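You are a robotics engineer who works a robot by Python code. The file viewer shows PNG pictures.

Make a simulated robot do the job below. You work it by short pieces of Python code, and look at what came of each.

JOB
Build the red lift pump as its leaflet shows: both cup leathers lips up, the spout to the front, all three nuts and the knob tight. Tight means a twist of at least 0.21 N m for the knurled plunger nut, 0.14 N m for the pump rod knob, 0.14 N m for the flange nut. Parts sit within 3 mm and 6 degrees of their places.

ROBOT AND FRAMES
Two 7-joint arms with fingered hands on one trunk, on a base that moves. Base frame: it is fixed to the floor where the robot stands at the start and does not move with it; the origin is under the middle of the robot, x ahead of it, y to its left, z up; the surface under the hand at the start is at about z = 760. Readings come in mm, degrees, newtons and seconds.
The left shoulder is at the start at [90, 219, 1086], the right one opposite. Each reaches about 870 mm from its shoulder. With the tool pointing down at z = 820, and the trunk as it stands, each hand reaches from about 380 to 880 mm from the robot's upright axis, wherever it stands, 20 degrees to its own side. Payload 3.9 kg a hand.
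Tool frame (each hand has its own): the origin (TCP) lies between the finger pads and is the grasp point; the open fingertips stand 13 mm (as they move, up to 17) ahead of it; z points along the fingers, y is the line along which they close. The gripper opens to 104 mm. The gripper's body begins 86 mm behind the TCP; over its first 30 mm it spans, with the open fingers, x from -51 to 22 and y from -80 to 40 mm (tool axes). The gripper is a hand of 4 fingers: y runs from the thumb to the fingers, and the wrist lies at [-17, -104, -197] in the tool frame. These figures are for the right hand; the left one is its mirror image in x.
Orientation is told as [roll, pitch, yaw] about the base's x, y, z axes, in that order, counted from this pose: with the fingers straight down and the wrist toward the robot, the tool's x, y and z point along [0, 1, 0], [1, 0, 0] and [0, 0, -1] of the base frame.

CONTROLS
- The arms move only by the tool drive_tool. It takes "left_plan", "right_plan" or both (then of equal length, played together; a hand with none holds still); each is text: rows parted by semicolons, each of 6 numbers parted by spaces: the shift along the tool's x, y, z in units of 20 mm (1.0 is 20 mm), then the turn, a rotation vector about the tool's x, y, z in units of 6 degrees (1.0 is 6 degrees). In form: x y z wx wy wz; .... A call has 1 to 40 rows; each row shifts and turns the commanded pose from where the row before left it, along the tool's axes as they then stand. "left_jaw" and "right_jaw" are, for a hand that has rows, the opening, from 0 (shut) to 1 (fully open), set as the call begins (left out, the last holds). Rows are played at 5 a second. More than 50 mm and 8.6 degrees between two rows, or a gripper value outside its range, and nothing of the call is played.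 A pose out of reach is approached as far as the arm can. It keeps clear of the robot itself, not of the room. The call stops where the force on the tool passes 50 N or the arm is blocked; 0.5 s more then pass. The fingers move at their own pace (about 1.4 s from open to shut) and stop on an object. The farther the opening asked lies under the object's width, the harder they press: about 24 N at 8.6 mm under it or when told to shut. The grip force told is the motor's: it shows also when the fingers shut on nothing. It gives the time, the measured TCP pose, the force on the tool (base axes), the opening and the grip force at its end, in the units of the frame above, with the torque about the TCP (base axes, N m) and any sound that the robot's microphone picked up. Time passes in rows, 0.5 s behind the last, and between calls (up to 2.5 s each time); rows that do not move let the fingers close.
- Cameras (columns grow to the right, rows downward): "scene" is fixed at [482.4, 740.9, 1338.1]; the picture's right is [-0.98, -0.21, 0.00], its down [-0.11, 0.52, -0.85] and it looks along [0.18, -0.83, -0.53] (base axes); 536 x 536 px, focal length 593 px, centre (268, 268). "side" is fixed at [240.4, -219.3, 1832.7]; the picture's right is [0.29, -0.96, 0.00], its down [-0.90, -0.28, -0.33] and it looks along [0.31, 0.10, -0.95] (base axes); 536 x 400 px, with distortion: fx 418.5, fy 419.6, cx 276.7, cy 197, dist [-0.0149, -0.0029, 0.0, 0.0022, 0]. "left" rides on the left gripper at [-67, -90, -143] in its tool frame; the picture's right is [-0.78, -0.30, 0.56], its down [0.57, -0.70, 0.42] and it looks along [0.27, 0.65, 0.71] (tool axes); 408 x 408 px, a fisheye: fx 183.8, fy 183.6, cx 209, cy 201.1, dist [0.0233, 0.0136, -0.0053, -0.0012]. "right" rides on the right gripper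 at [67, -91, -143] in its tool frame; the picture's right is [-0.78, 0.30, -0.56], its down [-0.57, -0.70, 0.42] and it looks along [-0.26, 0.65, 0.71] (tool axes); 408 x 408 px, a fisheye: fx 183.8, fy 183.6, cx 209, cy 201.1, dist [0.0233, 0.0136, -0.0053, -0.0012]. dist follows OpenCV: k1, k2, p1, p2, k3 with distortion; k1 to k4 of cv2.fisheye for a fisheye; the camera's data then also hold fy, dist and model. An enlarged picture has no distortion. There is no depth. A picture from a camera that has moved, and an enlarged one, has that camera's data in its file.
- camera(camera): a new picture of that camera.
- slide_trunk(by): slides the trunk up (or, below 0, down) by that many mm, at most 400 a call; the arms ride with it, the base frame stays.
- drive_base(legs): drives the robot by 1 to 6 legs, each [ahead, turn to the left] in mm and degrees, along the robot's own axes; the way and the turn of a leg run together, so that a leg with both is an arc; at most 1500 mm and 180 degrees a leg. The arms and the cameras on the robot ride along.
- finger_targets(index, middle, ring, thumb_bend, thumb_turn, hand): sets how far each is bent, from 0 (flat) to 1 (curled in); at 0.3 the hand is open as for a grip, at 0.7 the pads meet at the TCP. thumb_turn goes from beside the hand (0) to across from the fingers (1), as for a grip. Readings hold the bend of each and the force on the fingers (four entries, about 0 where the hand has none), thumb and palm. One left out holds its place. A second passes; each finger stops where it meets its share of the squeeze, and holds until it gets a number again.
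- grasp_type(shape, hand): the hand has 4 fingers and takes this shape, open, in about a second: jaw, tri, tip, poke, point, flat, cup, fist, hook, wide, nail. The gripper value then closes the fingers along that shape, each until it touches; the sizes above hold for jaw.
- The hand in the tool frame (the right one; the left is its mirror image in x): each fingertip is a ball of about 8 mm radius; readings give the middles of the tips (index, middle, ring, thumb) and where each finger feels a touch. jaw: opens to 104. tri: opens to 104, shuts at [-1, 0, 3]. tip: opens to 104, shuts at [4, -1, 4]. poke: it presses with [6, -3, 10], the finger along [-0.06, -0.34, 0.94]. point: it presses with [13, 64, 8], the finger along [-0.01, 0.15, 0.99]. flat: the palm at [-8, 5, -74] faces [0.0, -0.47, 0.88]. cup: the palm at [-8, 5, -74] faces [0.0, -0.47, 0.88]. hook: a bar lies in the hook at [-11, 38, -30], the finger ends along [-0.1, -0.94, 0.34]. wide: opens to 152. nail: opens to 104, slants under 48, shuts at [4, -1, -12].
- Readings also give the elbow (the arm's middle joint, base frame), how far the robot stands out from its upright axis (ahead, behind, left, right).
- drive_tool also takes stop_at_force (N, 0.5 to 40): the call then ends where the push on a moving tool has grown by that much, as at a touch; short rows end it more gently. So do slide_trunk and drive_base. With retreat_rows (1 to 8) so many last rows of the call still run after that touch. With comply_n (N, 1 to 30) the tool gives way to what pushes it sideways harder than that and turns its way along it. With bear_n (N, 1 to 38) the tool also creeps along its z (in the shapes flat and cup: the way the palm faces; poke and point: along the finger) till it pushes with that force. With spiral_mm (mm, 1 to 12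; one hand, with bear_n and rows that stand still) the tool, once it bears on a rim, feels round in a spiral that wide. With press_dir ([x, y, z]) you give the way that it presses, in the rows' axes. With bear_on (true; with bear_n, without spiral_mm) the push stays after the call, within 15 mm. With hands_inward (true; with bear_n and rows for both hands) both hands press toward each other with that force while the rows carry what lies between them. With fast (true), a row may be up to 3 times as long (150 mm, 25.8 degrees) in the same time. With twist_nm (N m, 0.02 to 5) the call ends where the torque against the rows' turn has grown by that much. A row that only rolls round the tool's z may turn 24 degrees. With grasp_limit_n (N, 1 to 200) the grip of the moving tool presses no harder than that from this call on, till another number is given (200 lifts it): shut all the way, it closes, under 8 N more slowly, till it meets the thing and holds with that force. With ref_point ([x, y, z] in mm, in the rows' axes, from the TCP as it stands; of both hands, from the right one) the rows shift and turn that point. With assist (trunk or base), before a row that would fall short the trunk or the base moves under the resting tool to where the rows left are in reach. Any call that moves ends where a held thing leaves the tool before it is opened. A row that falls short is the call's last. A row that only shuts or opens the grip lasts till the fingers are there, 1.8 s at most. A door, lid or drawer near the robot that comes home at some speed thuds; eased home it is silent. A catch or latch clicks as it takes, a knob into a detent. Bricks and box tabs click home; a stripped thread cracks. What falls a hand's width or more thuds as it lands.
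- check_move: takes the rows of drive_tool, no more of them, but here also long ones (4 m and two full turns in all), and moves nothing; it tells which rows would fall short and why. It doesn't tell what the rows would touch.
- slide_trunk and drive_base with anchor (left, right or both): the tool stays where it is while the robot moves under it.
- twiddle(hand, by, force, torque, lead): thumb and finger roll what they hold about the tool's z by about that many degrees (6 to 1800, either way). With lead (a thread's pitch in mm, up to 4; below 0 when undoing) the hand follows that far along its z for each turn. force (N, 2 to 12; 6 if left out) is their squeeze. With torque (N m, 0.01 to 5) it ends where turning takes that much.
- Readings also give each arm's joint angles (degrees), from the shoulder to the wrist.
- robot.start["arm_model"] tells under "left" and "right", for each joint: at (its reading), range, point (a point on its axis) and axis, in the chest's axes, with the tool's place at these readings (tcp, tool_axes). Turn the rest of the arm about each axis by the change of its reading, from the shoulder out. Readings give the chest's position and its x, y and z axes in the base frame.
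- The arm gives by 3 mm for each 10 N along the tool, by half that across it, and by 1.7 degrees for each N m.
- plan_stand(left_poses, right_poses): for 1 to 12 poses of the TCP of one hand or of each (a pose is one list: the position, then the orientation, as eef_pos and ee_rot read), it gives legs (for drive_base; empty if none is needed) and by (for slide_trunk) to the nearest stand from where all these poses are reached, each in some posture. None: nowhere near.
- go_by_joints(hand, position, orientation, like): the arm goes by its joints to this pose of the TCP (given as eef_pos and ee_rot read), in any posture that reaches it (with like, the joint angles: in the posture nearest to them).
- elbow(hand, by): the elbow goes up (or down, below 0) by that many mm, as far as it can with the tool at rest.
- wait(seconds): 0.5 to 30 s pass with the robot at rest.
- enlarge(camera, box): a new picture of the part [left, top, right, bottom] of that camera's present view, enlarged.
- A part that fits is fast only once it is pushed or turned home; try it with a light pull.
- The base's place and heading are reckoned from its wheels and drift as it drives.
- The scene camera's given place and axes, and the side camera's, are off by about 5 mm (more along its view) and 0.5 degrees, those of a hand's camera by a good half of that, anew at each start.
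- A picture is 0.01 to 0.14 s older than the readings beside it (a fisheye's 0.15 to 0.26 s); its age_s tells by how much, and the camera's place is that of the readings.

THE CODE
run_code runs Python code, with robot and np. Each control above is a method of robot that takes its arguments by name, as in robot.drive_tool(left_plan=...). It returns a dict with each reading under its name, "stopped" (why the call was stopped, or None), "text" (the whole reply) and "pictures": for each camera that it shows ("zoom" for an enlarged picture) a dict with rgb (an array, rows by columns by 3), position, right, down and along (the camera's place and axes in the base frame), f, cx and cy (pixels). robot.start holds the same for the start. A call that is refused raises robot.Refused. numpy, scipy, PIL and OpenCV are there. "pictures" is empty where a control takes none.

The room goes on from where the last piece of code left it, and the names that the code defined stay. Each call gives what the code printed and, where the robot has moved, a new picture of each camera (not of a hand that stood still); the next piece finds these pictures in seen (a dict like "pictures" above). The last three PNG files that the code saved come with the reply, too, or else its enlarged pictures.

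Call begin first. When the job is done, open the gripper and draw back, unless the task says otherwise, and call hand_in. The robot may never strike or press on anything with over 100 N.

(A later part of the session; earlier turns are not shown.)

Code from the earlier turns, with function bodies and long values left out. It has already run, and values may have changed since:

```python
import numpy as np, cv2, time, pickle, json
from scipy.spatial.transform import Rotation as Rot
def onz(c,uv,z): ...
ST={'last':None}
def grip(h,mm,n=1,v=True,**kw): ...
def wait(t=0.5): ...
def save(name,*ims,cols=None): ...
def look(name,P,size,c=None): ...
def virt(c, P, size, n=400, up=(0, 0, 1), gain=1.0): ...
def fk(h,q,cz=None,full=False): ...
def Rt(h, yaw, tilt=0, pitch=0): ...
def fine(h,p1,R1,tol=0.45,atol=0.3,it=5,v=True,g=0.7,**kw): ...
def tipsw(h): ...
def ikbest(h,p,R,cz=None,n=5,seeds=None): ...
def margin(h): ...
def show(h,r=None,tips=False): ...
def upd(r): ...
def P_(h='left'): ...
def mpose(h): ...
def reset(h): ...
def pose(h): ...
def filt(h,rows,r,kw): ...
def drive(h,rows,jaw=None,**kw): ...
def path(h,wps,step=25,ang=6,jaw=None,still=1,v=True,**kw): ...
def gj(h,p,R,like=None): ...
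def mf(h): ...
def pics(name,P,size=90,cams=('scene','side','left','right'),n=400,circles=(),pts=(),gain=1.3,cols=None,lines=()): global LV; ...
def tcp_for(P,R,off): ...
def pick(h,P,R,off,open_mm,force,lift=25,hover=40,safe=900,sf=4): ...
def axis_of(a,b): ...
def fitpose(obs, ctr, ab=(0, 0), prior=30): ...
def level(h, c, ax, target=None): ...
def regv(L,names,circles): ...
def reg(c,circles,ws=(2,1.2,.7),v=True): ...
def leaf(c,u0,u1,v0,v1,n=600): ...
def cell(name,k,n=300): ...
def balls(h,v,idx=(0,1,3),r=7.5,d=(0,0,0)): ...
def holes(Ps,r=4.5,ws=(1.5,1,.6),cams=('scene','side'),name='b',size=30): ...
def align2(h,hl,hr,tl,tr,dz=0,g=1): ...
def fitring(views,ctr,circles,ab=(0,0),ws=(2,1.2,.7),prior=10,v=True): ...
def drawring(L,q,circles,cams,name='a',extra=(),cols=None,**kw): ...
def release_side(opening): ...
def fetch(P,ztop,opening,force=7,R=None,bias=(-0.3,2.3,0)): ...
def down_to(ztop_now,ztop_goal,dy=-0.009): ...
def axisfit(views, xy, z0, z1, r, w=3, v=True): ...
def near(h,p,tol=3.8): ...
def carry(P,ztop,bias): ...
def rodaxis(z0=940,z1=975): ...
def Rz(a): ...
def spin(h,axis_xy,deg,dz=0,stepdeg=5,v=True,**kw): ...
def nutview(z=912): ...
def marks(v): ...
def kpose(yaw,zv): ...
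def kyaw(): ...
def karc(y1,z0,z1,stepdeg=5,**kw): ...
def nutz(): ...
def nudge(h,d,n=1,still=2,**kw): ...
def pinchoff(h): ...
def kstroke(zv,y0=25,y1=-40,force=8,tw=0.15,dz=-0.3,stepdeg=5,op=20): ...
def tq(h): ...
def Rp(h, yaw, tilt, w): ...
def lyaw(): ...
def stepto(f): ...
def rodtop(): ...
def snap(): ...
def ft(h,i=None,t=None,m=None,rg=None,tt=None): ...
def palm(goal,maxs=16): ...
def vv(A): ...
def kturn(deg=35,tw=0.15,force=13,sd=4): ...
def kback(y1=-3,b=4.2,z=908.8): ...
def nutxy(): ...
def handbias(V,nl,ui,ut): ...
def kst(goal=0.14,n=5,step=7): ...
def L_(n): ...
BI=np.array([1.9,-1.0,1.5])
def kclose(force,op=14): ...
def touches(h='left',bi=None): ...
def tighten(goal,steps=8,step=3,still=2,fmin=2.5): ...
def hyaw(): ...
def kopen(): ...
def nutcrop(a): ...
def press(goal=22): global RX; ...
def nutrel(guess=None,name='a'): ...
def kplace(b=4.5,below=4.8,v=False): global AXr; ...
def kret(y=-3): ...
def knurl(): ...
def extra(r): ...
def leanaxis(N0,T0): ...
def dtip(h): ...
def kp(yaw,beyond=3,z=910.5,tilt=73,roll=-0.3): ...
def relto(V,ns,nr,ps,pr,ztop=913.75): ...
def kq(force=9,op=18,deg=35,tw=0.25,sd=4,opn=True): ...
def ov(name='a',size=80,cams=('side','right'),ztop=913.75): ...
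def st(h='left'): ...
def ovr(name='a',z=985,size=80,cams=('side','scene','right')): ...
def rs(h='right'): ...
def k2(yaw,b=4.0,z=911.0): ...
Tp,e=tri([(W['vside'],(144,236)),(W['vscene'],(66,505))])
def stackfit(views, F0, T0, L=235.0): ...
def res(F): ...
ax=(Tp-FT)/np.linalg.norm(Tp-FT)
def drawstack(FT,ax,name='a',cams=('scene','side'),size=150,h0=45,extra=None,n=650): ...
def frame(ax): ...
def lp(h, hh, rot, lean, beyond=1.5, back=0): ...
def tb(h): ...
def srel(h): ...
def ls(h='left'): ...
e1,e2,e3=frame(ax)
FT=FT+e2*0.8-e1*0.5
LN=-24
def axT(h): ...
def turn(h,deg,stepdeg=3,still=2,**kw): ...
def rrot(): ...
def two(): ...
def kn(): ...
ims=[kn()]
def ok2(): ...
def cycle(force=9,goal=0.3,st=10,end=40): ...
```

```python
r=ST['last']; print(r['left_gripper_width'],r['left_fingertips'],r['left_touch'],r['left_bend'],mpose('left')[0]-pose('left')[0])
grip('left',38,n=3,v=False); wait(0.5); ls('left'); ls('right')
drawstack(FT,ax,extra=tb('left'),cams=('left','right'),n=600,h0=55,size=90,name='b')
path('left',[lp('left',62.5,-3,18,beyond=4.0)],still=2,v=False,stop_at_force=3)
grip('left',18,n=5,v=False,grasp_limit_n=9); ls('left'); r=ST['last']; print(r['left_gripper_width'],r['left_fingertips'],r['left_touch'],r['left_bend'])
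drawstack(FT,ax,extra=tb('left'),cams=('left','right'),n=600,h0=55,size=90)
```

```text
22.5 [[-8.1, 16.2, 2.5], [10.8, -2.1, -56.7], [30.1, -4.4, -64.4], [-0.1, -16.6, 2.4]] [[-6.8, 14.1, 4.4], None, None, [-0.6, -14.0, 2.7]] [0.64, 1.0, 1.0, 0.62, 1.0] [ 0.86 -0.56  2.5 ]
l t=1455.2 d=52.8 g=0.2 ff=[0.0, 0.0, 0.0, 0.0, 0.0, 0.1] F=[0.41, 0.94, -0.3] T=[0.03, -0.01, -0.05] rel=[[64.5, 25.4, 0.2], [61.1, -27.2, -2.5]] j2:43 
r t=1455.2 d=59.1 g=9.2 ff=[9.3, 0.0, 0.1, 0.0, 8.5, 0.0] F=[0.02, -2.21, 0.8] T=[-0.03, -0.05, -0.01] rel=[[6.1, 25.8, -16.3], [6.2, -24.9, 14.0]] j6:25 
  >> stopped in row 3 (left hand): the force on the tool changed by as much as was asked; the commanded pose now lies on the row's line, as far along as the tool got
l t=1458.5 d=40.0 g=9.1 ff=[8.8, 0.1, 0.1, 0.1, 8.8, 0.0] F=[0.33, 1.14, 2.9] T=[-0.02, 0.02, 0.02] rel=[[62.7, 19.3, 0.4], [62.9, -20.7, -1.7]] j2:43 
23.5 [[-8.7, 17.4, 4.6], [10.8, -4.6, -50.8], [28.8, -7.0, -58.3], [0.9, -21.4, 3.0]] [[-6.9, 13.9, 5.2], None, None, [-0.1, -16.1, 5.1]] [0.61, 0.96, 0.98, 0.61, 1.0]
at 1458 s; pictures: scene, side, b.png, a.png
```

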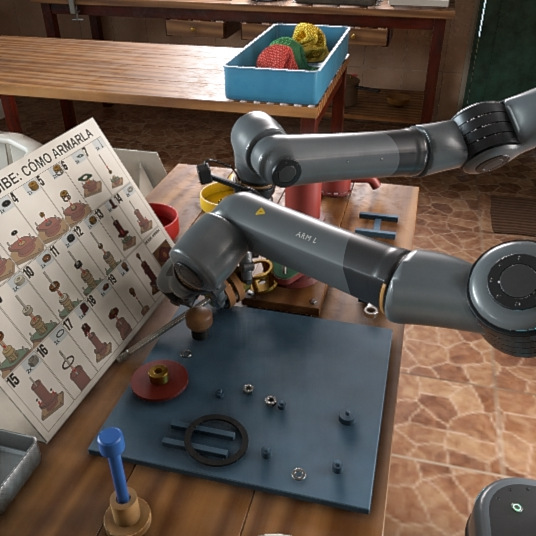

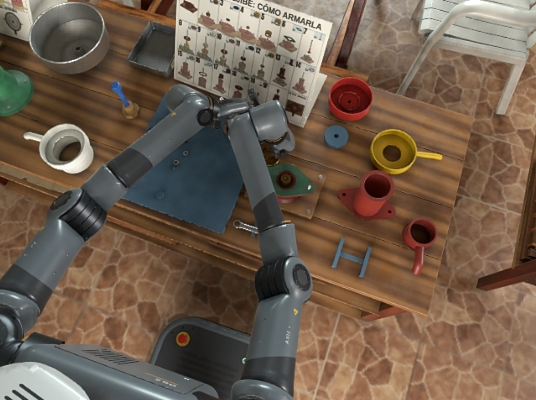

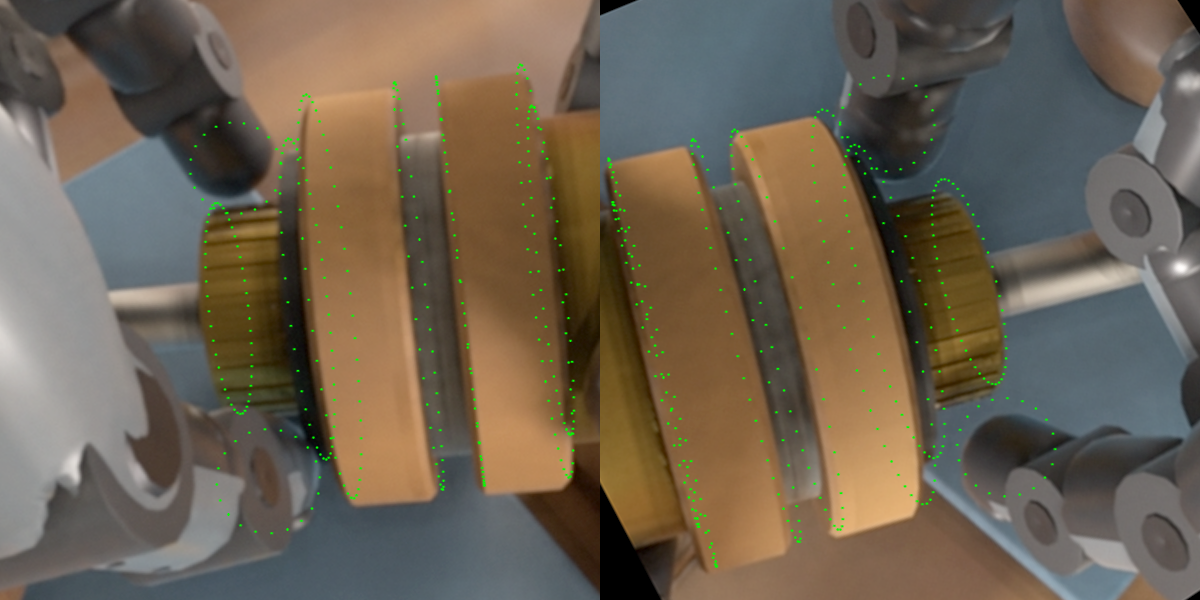

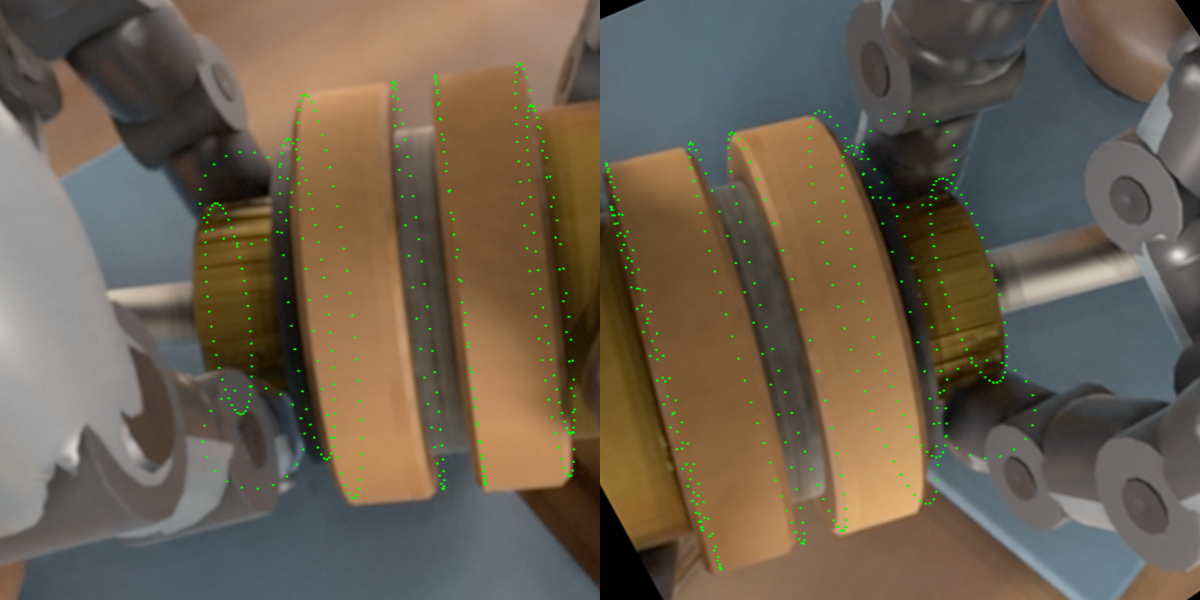

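```python
def ok2():
    r=ST['last']; return (not r['stopped']) and r['left_finger forces'][0]>5 and r['left_finger forces'][4]>5 and r['left_gripper_width']>21 and np.linalg.norm(r['left_mean force'])<9
def two():
    r=ST['last']; print(f"rot={rrot():.0f} TL={axT('left'):.3f} TR={axT('right'):.3f} | L w={r['left_gripper_width']} d={dtip('left')} {r['left_finger forces'][0::4]} F={np.round(r['left_mean force'],1)} | R w={r['right_gripper_width']} d={dtip('right')} {r['right_finger forces'][0::4]} F={np.round(r['right_mean force'],1)} {r['stopped'] or ''}")
ims=[kn()]
for k in range(3):
    res_=cycle(goal=0.15); print(res_); ims.append(kn())
    if res_!='more': break
save('b',*ims[-4:])
```

```text
rot=10 TL=0.011 TR=0.006 | L w=23.0 d=40.0 [9.0, 8.9] F=[0.1 0.2 3.2] | R w=42.2 d=58.7 [8.2, 8.2] F=[0.1 0.4 0.1] 
rot=20 TL=0.009 TR=-0.096 | L w=21.9 d=39.3 [8.4, 7.7] F=[0.9 0.2 3.2] | R w=39.2 d=56.8 [8.1, 8.0] F=[ 1.2 -0.3  0. ] 
rot=30 TL=0.026 TR=-0.194 | L w=21.8 d=37.2 [9.0, 8.1] F=[ 1.4 -0.4  4. ] | R w=39.4 d=56.9 [8.9, 7.9] F=[ 1.6 -0.4  0.8] 
rot=40 TL=0.039 TR=-0.212 | L w=21.8 d=37.2 [9.0, 8.2] F=[0.6 0.1 3.7] | R w=39.5 d=56.9 [9.4, 8.2] F=[ 1.8 -1.4  0.8] 
more
rot=10 TL=-0.020 TR=0.035 | L w=21.7 d=38.1 [8.5, 8.5] F=[-0.5  0.1  3.2] | R w=43.3 d=57.9 [7.4, 8.7] F=[-0.8  0.8  0.3] 
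rot=20 TL=0.058 TR=-0.180 | L w=21.1 d=35.1 [8.6, 8.3] F=[ 0.8 -0.1  4.4] | R w=41.1 d=56.3 [8.9, 7.6] F=[1.9 0.6 0. ] 
rot=30 TL=0.076 TR=-0.248 | L w=20.8 d=35.5 [7.4, 7.6] F=[ 0.6 -1.1  3.9] | R w=41.7 d=56.3 [10.1, 7.3] F=[ 3.  -1.   0.1] 
bad
at 1473 s; pictures: scene, side, b.png
```

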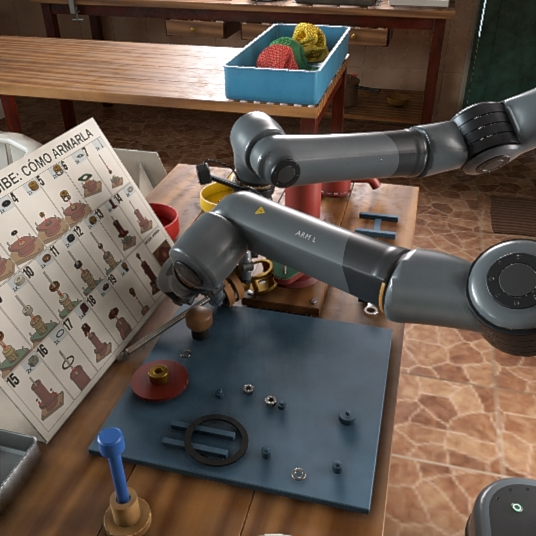

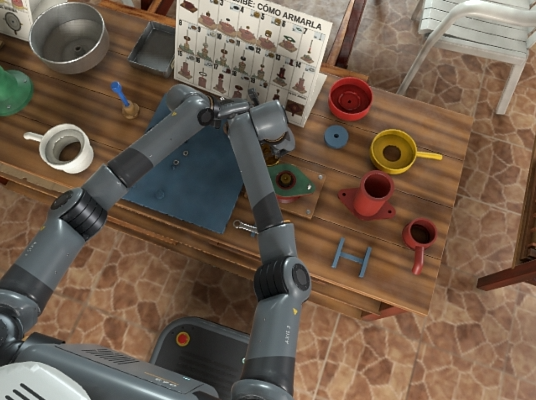

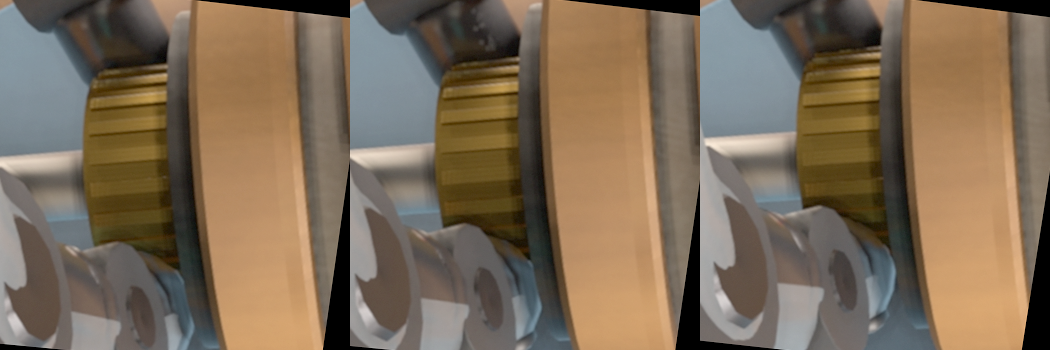

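```python
grip('left',40,n=3,v=False)
grip('right',59,n=3,v=False)
turn('right',10-rrot(),stepdeg=6,still=1)
ls('left'); ls('right')
drawstack(FT,ax,extra=lambda v:tb('left')(v)+tb('right')(v),cams=('left','right'),n=650,h0=45,size=130)
```

```text
l t=1479.1 d=57.2 g=0.0 ff=[0.0, 0.0, 0.0, 0.0, 0.0, 0.0] F=[-0.06, 0.3, 0.06] T=[0.02, -0.01, -0.01] rel=[[65.2, 28.8, 1.7], [61.8, -28.3, -1.3]] j2:43 
r t=1479.1 d=75.6 g=0.0 ff=[0.1, 0.0, 0.0, 0.1, 0.0, 0.1] F=[0.7, -0.67, 0.47] T=[-0.04, 0.03, 0.0] rel=[[6.2, 38.0, -8.1], [8.8, -36.1, 6.7]] j6:27
at 1479 s; pictures: scene, right, left, side, a.png
```

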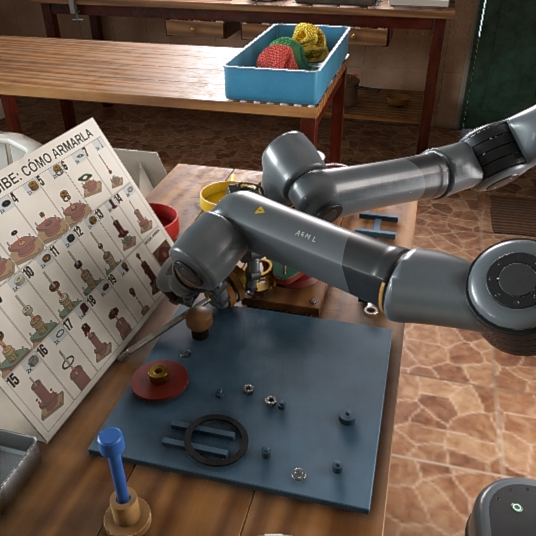

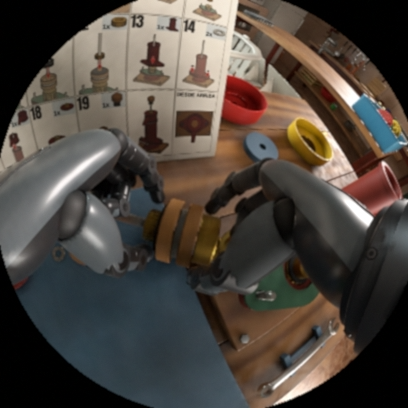

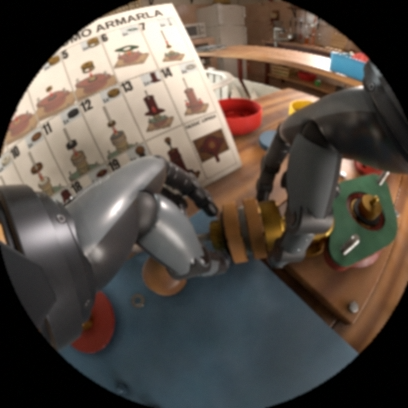

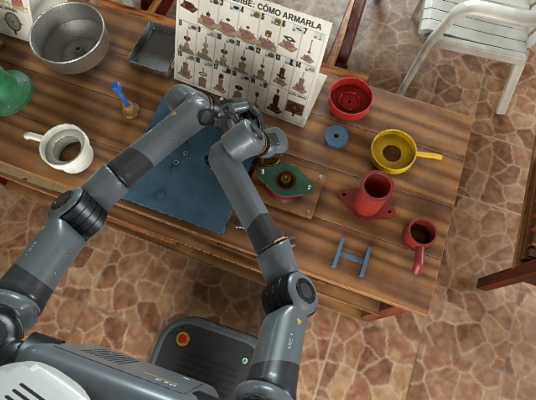

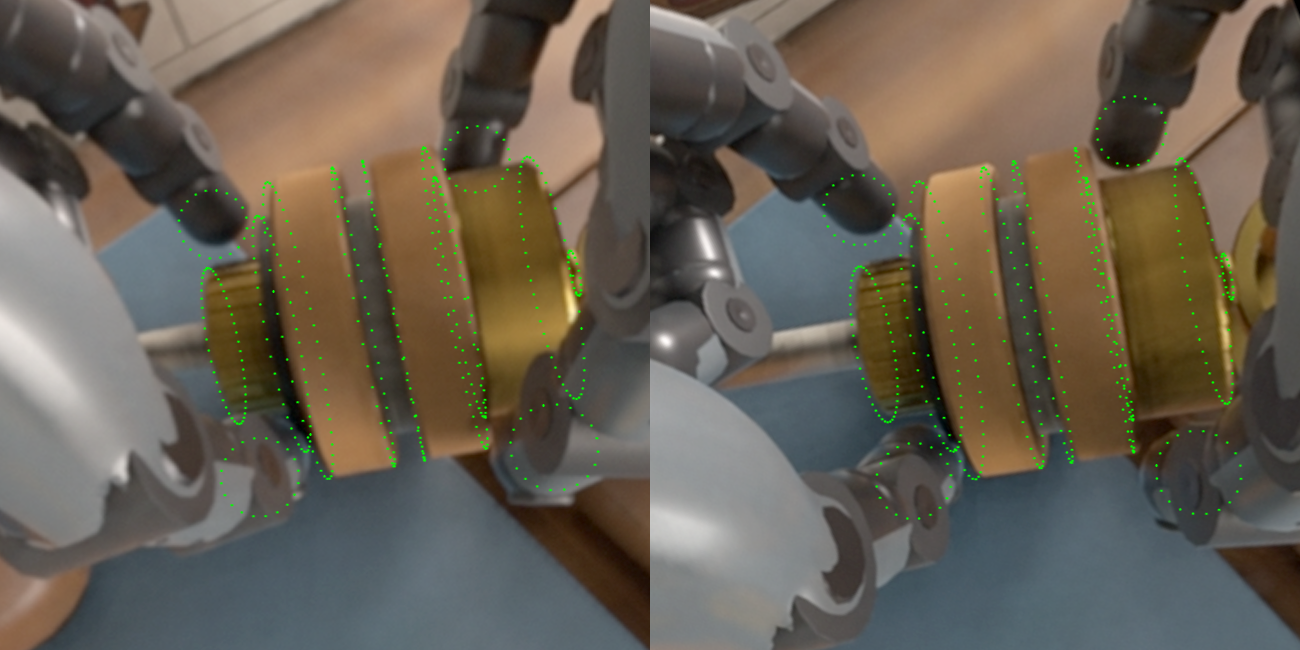

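```python
FT=FT-e1*0.8
LN=-28
r=path('right',[lp('right',6.5,12,LN,beyond=3.5)],step=5,ang=2,still=2,v=False,stop_at_force=2.5); ls('right')
r=path('left',[lp('left',62.8,-3,12,beyond=1),lp('left',62.8,-3,12,beyond=5.5)],step=3,ang=2,still=2,v=False,stop_at_force=2.5); ls('left'); print(ST['last']['left_finger forces'],r.get('left_touch'))
drawstack(FT,ax,extra=lambda v:tb('left')(v)+tb('right')(v),cams=('left','right'),n=650,h0=45,size=130)
```

```text
r t=1480.3 d=75.6 g=0.1 ff=[0.1, 0.0, 0.0, 0.0, 0.0, 0.1] F=[-0.18, -0.43, -0.01] T=[0.01, 0.0, -0.02] rel=[[6.3, 33.8, -10.7], [8.7, -39.7, 6.7]] j6:29 
l t=1482.1 d=57.4 g=0.0 ff=[0.0, 0.1, 0.7, 0.0, 0.0, 0.1] F=[-0.21, 0.4, 0.53] T=[0.03, 0.05, -0.04] rel=[[64.9, 27.8, -4.5], [59.7, -29.3, -6.9]] j2:45 
[0.0, 0.1, 0.7, 0.0, 0.0, 0.1] [None, None, [35.4, -7.0, -33.0], None]
at 1482 s; pictures: scene, right, left, side, a.png
```

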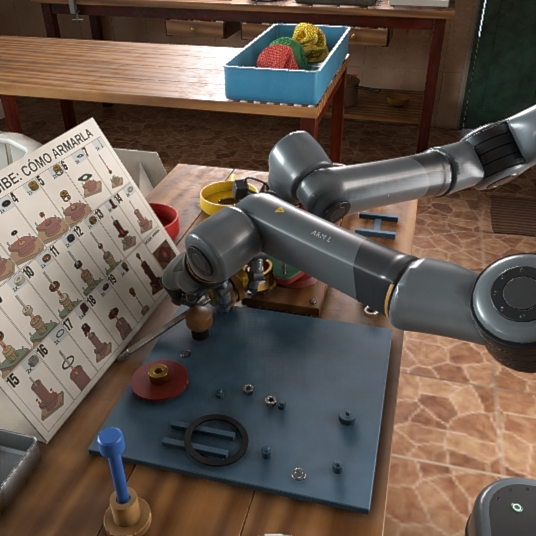

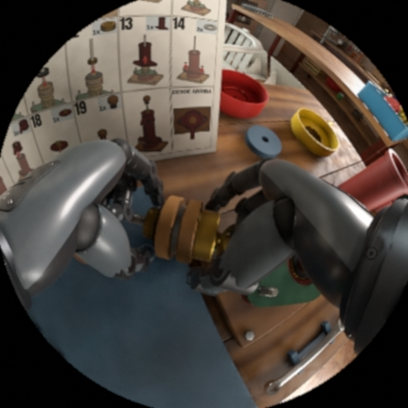

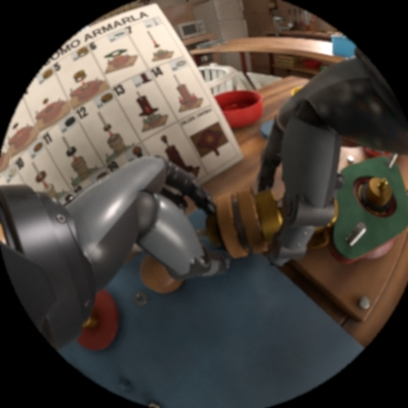

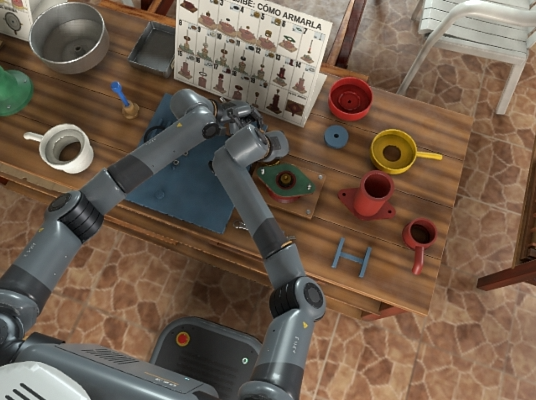

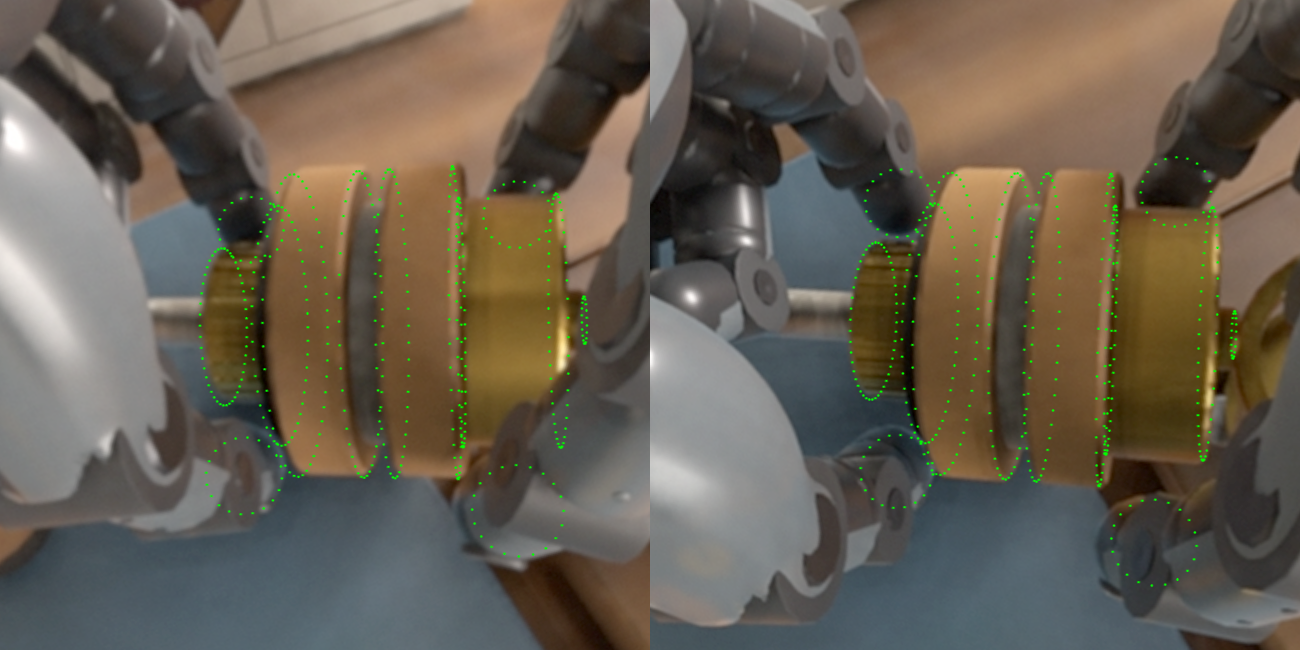

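```python
nudge('left',e3*1.6+e2*0.8,n=1,still=1); nudge('right',e2*2.8,n=1,still=1)
grip('left',16,n=5,v=False,grasp_limit_n=13)
grip('right',33,n=5,v=False,grasp_limit_n=13); two(); print(ST['last']['left_finger forces'])
ims=[kn()]
def ok2():
    r=ST['last']; return (not r['stopped']) and r['left_finger forces'][0]>6 and r['left_finger forces'][4]>6 and r['left_gripper_width']>18.5 and np.linalg.norm(r['left_mean force'])<9 and r['right_gripper_width']>37
while rrot()<39 and ok2() and axT('left')<0.3:
    turn('right',7,stepdeg=3.5); two()
ims.append(kn()); save('b',*ims)
drawstack(FT,ax,extra=lambda v:tb('left')(v)+tb('right')(v),cams=('left','right'),n=650,h0=45,size=130)
```

```text
rot=12 TL=-0.003 TR=0.018 | L w=22.4 d=37.2 [11.4, 11.5] F=[-0.9 -1.4  0.2] | R w=41.2 d=57.6 [11.7, 11.9] F=[0.2 0.3 0.2] 
[11.4, 0.1, 0.0, 0.0, 11.5, 0.0]
rot=19 TL=0.104 TR=-0.203 | L w=22.6 d=37.2 [13.5, 11.3] F=[-0.7 -1.2 -0.2] | R w=40.9 d=58.2 [12.3, 10.5] F=[ 1.8 -0.2 -0.1] 
rot=26 TL=0.040 TR=-0.015 | L w=19.2 d=32.1 [9.7, 10.0] F=[-0.3 -0.7  0.5] | R w=35.6 d=51.1 [11.1, 10.6] F=[ 0.2 -0.3  0.2]
at 1489 s; pictures: scene, right, left, side, b.png, a.png
```

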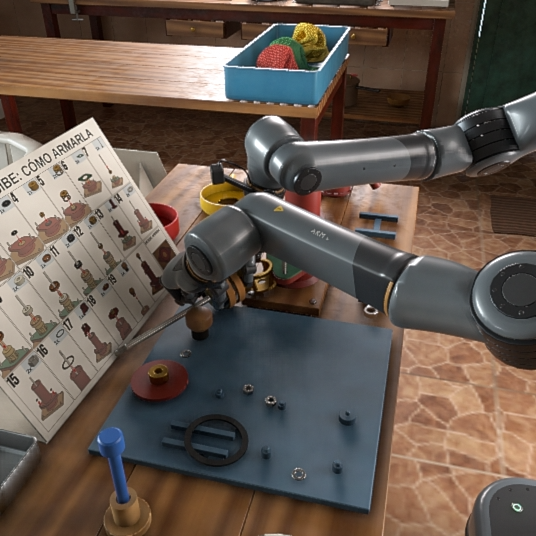

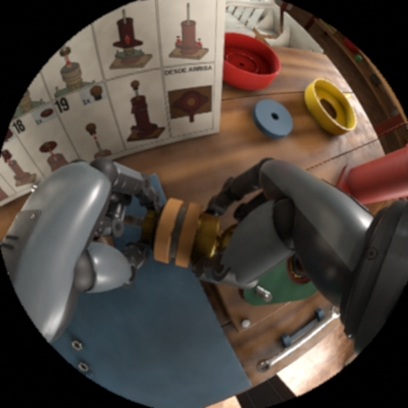

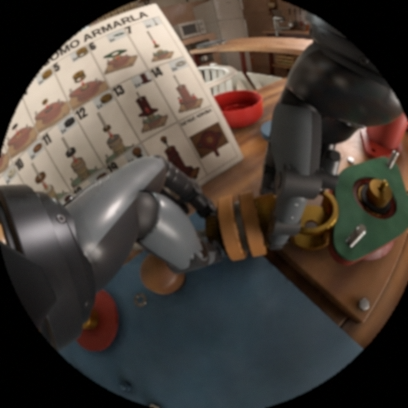

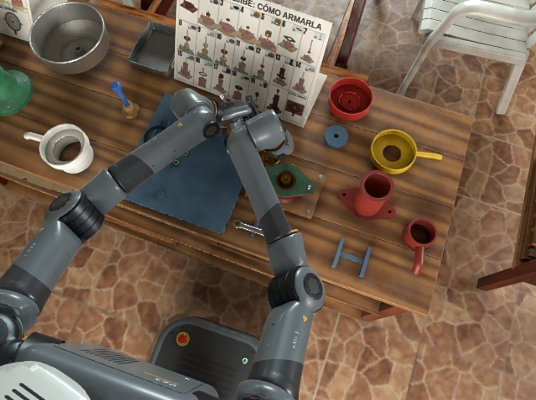

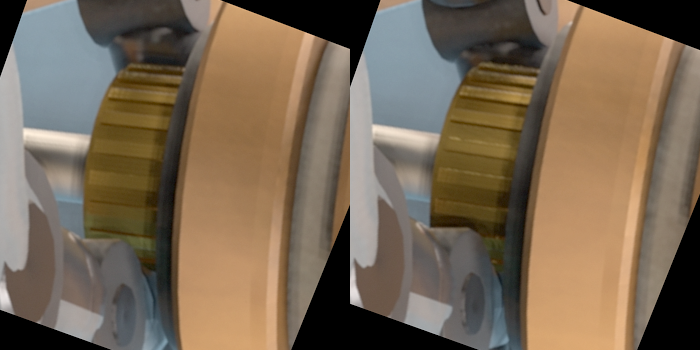

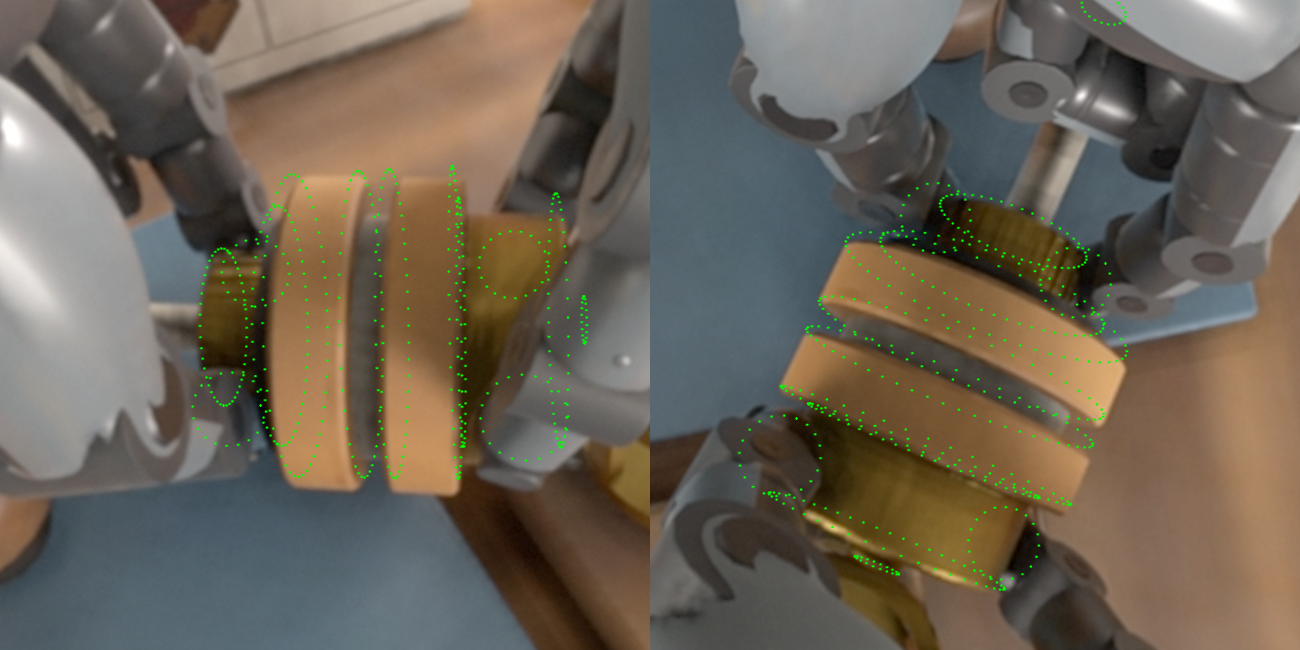

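```python
wait(0.5); two(); r=ST['last']; print(r['left_touch'],r['right_touch'],r['left_finger_force'],r['right_finger_force'],[k for k in r if 'sound' in k or 'hear' in k])
grip('right',59,n=3,v=False); two()
grip('left',40,n=3,v=False); two()
turn('right',12-rrot(),stepdeg=6,still=1); two()
drawstack(FT,ax,extra=lambda v:tb('left')(v)+tb('right')(v),cams=('left','right'),n=650,h0=45,size=130)
drawstack(FT,ax,cams=('scene',),n=650,h0=160,size=200,name='b')
```

```text
rot=26 TL=-0.038 TR=-0.009 | L w=19.5 d=34.7 [6.7, 7.3] F=[-0.7 -0.5  0.1] | R w=34.3 d=52.1 [7.4, 7.3] F=[ 0.2 -0.4  0.1] 
[[-7.7, 13.1, 3.1], None, None, [-0.1, -15.5, 1.4]] [[9.0, 21.6, 3.6], None, None, [0.4, -25.2, 2.5]] 9.7 6.2 []
rot=26 TL=0.052 TR=0.028 | L w=19.6 d=35.8 [4.6, 6.3] F=[-0.8 -0.3  0.7] | R w=60.7 d=75.2 [0.0, 0.1] F=[ 0.  -0.1  0.6] 
rot=26 TL=0.016 TR=0.011 | L w=36.3 d=57.4 [0.0, 0.1] F=[ 0.3  0.3 -0.2] | R w=60.7 d=75.2 [0.0, 0.0] F=[ 0.  -0.4  0.4] 
rot=12 TL=-0.006 TR=0.023 | L w=36.4 d=57.4 [0.0, 0.0] F=[ 0.3  0.3 -0.2] | R w=60.7 d=75.2 [0.0, 0.0] F=[ 0.  -0.4  0.4]
at 1495 s; pictures: scene, right, left, side, a.png, b.png
```

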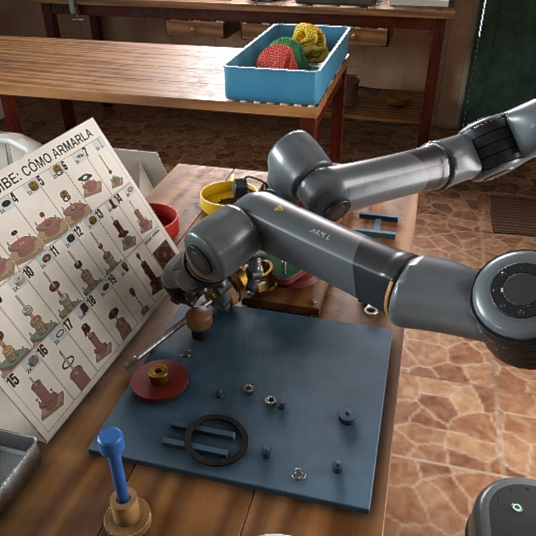

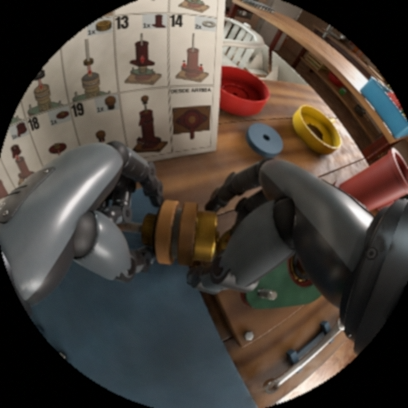

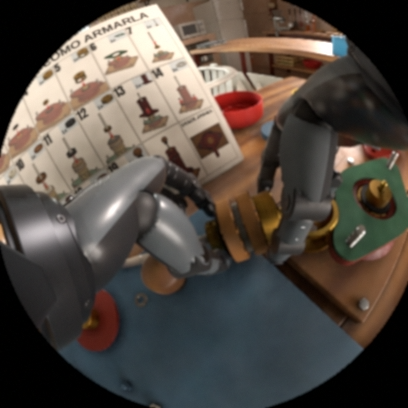

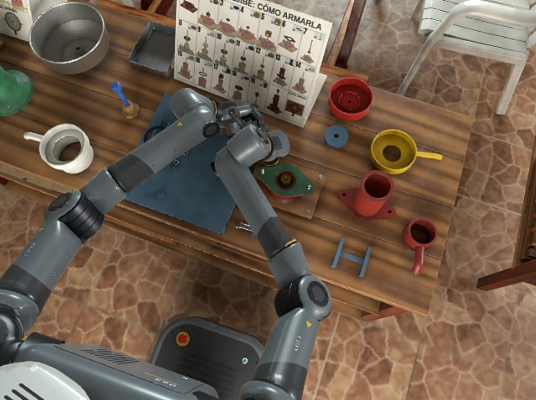

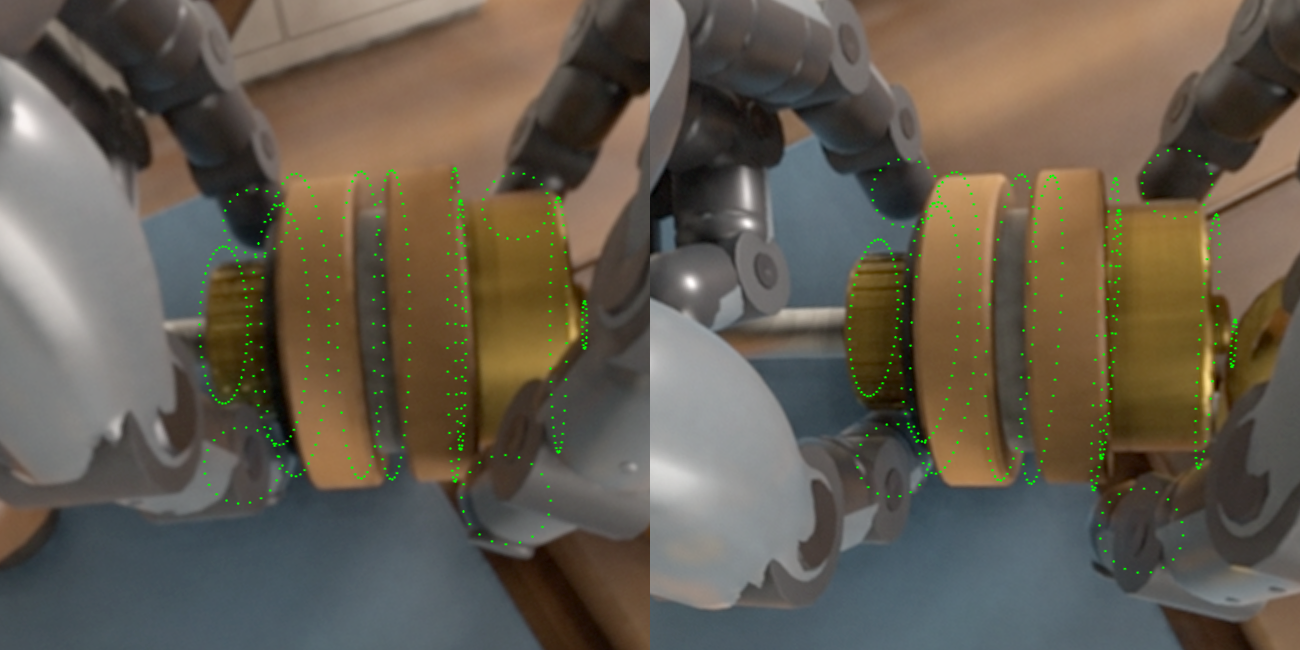

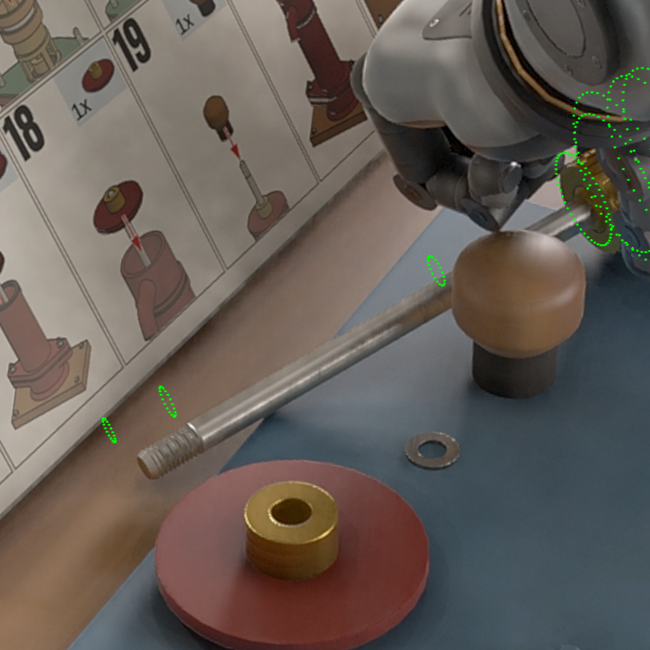

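```python
P=FT+ax*160; v=virt(look('scene',P,240),P,200,650)
T2=onz(v,(148,463),770.9); print(T2,(T2-FT)@np.array(frame(ax)).T)
piv=FT+ax*30; ax=(T2-piv)/np.linalg.norm(T2-piv); FT=piv-ax*30+ax*0.3; e1,e2,e3=frame(ax); print(FT,ax)
drawstack(FT,ax,extra=lambda v:tb('left')(v)+tb('right')(v),cams=('left','right'),n=650,h0=45,size=130)
kb=np.array([735,77,800.]); print('knob rel',(kb-FT)@np.array([e1,e2,e3]).T)
```

```text
[817.4  163.72 770.9 ] [231.36 -19.3   -0.59]
[701.06 -33.02 810.57] [ 0.5   0.85 -0.17]
knob rel [112.14 -26.79   8.73]
at 1495 s; pictures: a.png
```

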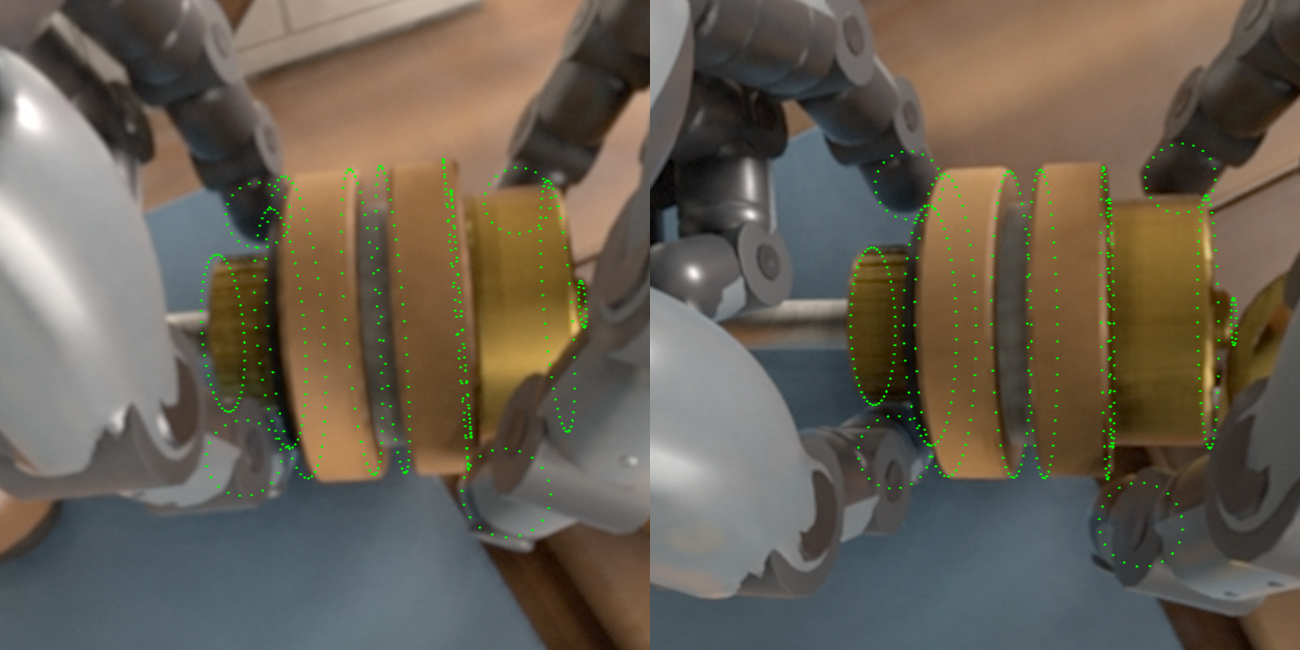

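```python
ax=(Tp-piv)/np.linalg.norm(Tp-piv); FT=piv-ax*30; e1,e2,e3=frame(ax)
grip('left',16,n=5,v=False,grasp_limit_n=6)
grip('right',33,n=5,v=False,grasp_limit_n=6); two()
grip('left',16,n=2,v=False,grasp_limit_n=12)
grip('right',33,n=2,v=False,grasp_limit_n=11); two(); print(ST['last']['left_finger forces'],srel('left'),srel('right'))
ims=[kn()]
def ok2():
    r=ST['last']; return (not r['stopped']) and r['left_finger forces'][0]>6 and r['left_finger forces'][4]>6 and r['left_gripper_width']>20.5 and np.linalg.norm(r['left_mean force'])<9 and r['right_gripper_width']>38
while rrot()<39 and ok2() and axT('left')<0.3:
    turn('right',5,stepdeg=5); two()
ims.append(kn()); save('b',*ims)
drawstack(FT,ax,extra=lambda v:tb('left')(v)+tb('right')(v),cams=('left','right'),n=650,h0=45,size=130)
```

```text
rot=12 TL=-0.054 TR=-0.007 | L w=18.4 d=39.2 [0.1, 0.1] F=[-0.6 -0.   1. ] | R w=40.8 d=59.0 [5.7, 5.4] F=[0.3 0.  0.2] 
rot=12 TL=-0.008 TR=0.005 | L w=19.0 d=38.7 [7.9, 9.1] F=[-1.  -0.4 -2.2] | R w=39.8 d=58.4 [11.9, 10.6] F=[1.1 0.1 0.2] 
[7.9, 0.0, 0.0, 0.0, 9.1, 0.0] [[62.9, 18.1, -4.1], [65.0, -20.5, -6.3]] [[7.6, 27.2, -8.3], [7.6, -30.0, 3.5]]
at 1503 s; pictures: scene, right, left, side, b.png, a.png
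```

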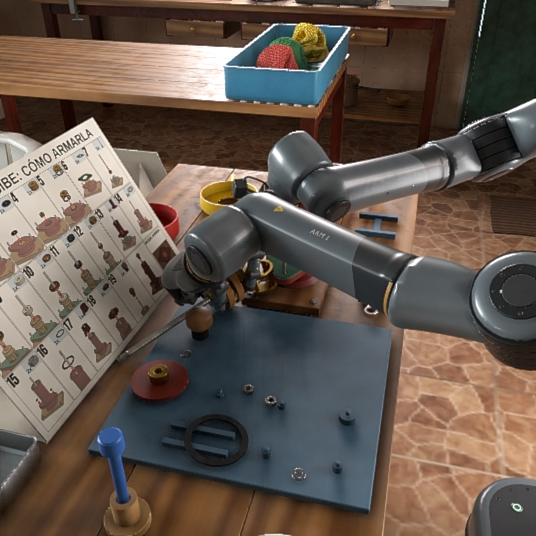

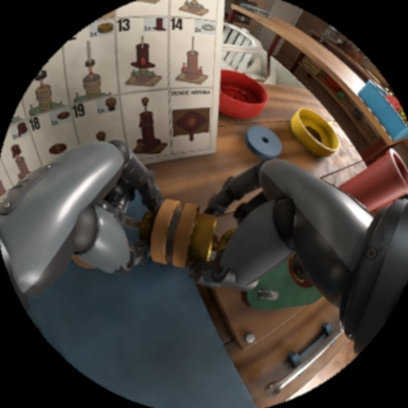

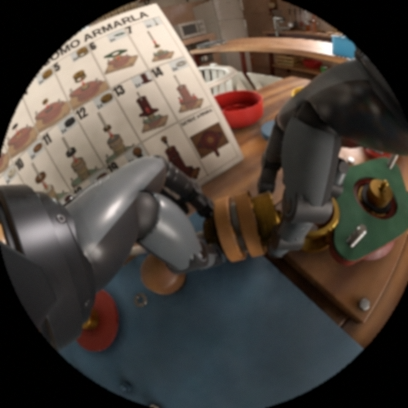

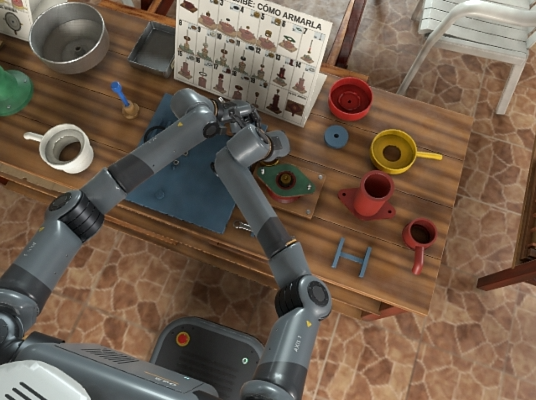

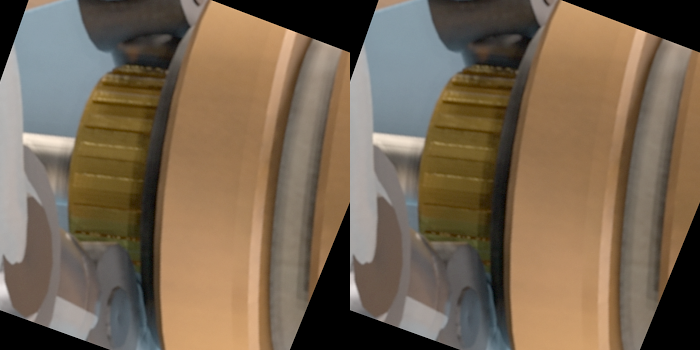

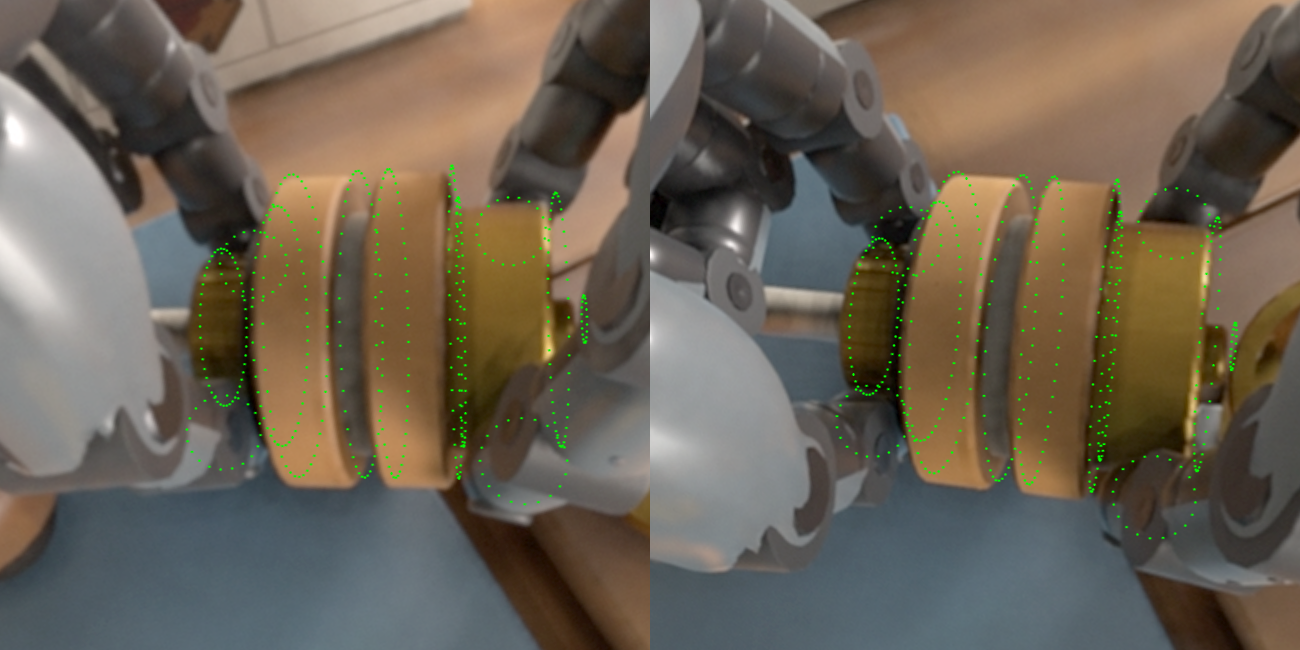

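```python
for i in range(10):
    r=wait(0.5); print(r['clock'],'L',r['left_gripper_width'],dtip('left'),r['left_finger_force'],r['left_finger forces'][0::4],r['left_contact_force'],round(axT('left'),2),'| R',r['right_gripper_width'],dtip('right'),r['right_finger_force'],r['right_finger forces'][0::4],r['right_contact_force'],round(axT('right'),2))
drawstack(FT,ax,extra=lambda v:tb('left')(v)+tb('right')(v),cams=('left','right'),n=650,h0=45,size=130)
```

```text
1503.2 L 18.5 38.7 9.5 [9.0, 10.3] [-1.6, -0.8, -1.9] 0.01 | R 39.8 58.4 11.6 [11.9, 10.5] [1.7, 1.0, -0.4] 0.0
1503.8 L 18.5 38.7 7.1 [8.7, 9.8] [-1.2, -1.3, -1.4] -0.02 | R 39.8 58.4 11.6 [12.0, 10.6] [1.6, 1.0, -0.3] 0.02
1504.3 L 19.8 38.7 10.3 [9.9, 10.7] [-1.6, -0.9, -1.7] 0.02 | R 39.8 58.4 10.7 [11.8, 10.7] [1.8, 1.7, 0.0] -0.01
1504.8 L 19.6 38.1 10.5 [10.8, 11.7] [-1.7, -0.6, -2.6] -0.01 | R 39.8 58.4 11.4 [11.9, 10.6] [1.7, 0.1, 0.5] -0.01
1505.3 L 19.7 39.0 9.8 [10.3, 11.3] [-1.3, -0.2, -1.9] 0.04 | R 40.3 57.5 10.3 [12.3, 10.9] [1.4, 2.1, -0.1] -0.03
1505.8 L 19.7 39.0 10.6 [10.4, 11.4] [-2.7, -1.4, -1.3] 0.01 | R 40.3 57.5 11.2 [12.4, 11.0] [1.6, 1.3, -0.9] 0.02
1506.3 L 19.7 39.0 10.7 [10.5, 11.3] [-1.8, -1.3, -1.6] 0.0 | R 40.3 57.5 11.1 [12.4, 10.9] [2.4, 1.0, 0.8] -0.02
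1506.8 L 19.7 39.0 10.2 [10.3, 11.3] [-1.2, -1.1, -2.3] 0.03 | R 40.3 57.5 11.2 [12.3, 11.1] [2.1, 1.6, -0.5] -0.01
1507.3 L 19.7 39.0 10.4 [10.3, 11.4] [-2.0, -1.7, -1.5] 0.01 | R 40.3 58.2 10.6 [11.7, 10.3] [2.0, 1.1, -0.1] 0.01
1507.8 L 19.7 39.0 10.7 [10.3, 11.4] [-1.6, -1.2, -2.0] 0.02 | R 40.3 58.2 10.5 [11.7, 10.3] [2.4, 0.2, 0.9] -0.06
at 1508 s; pictures: scene, side, a.png
```

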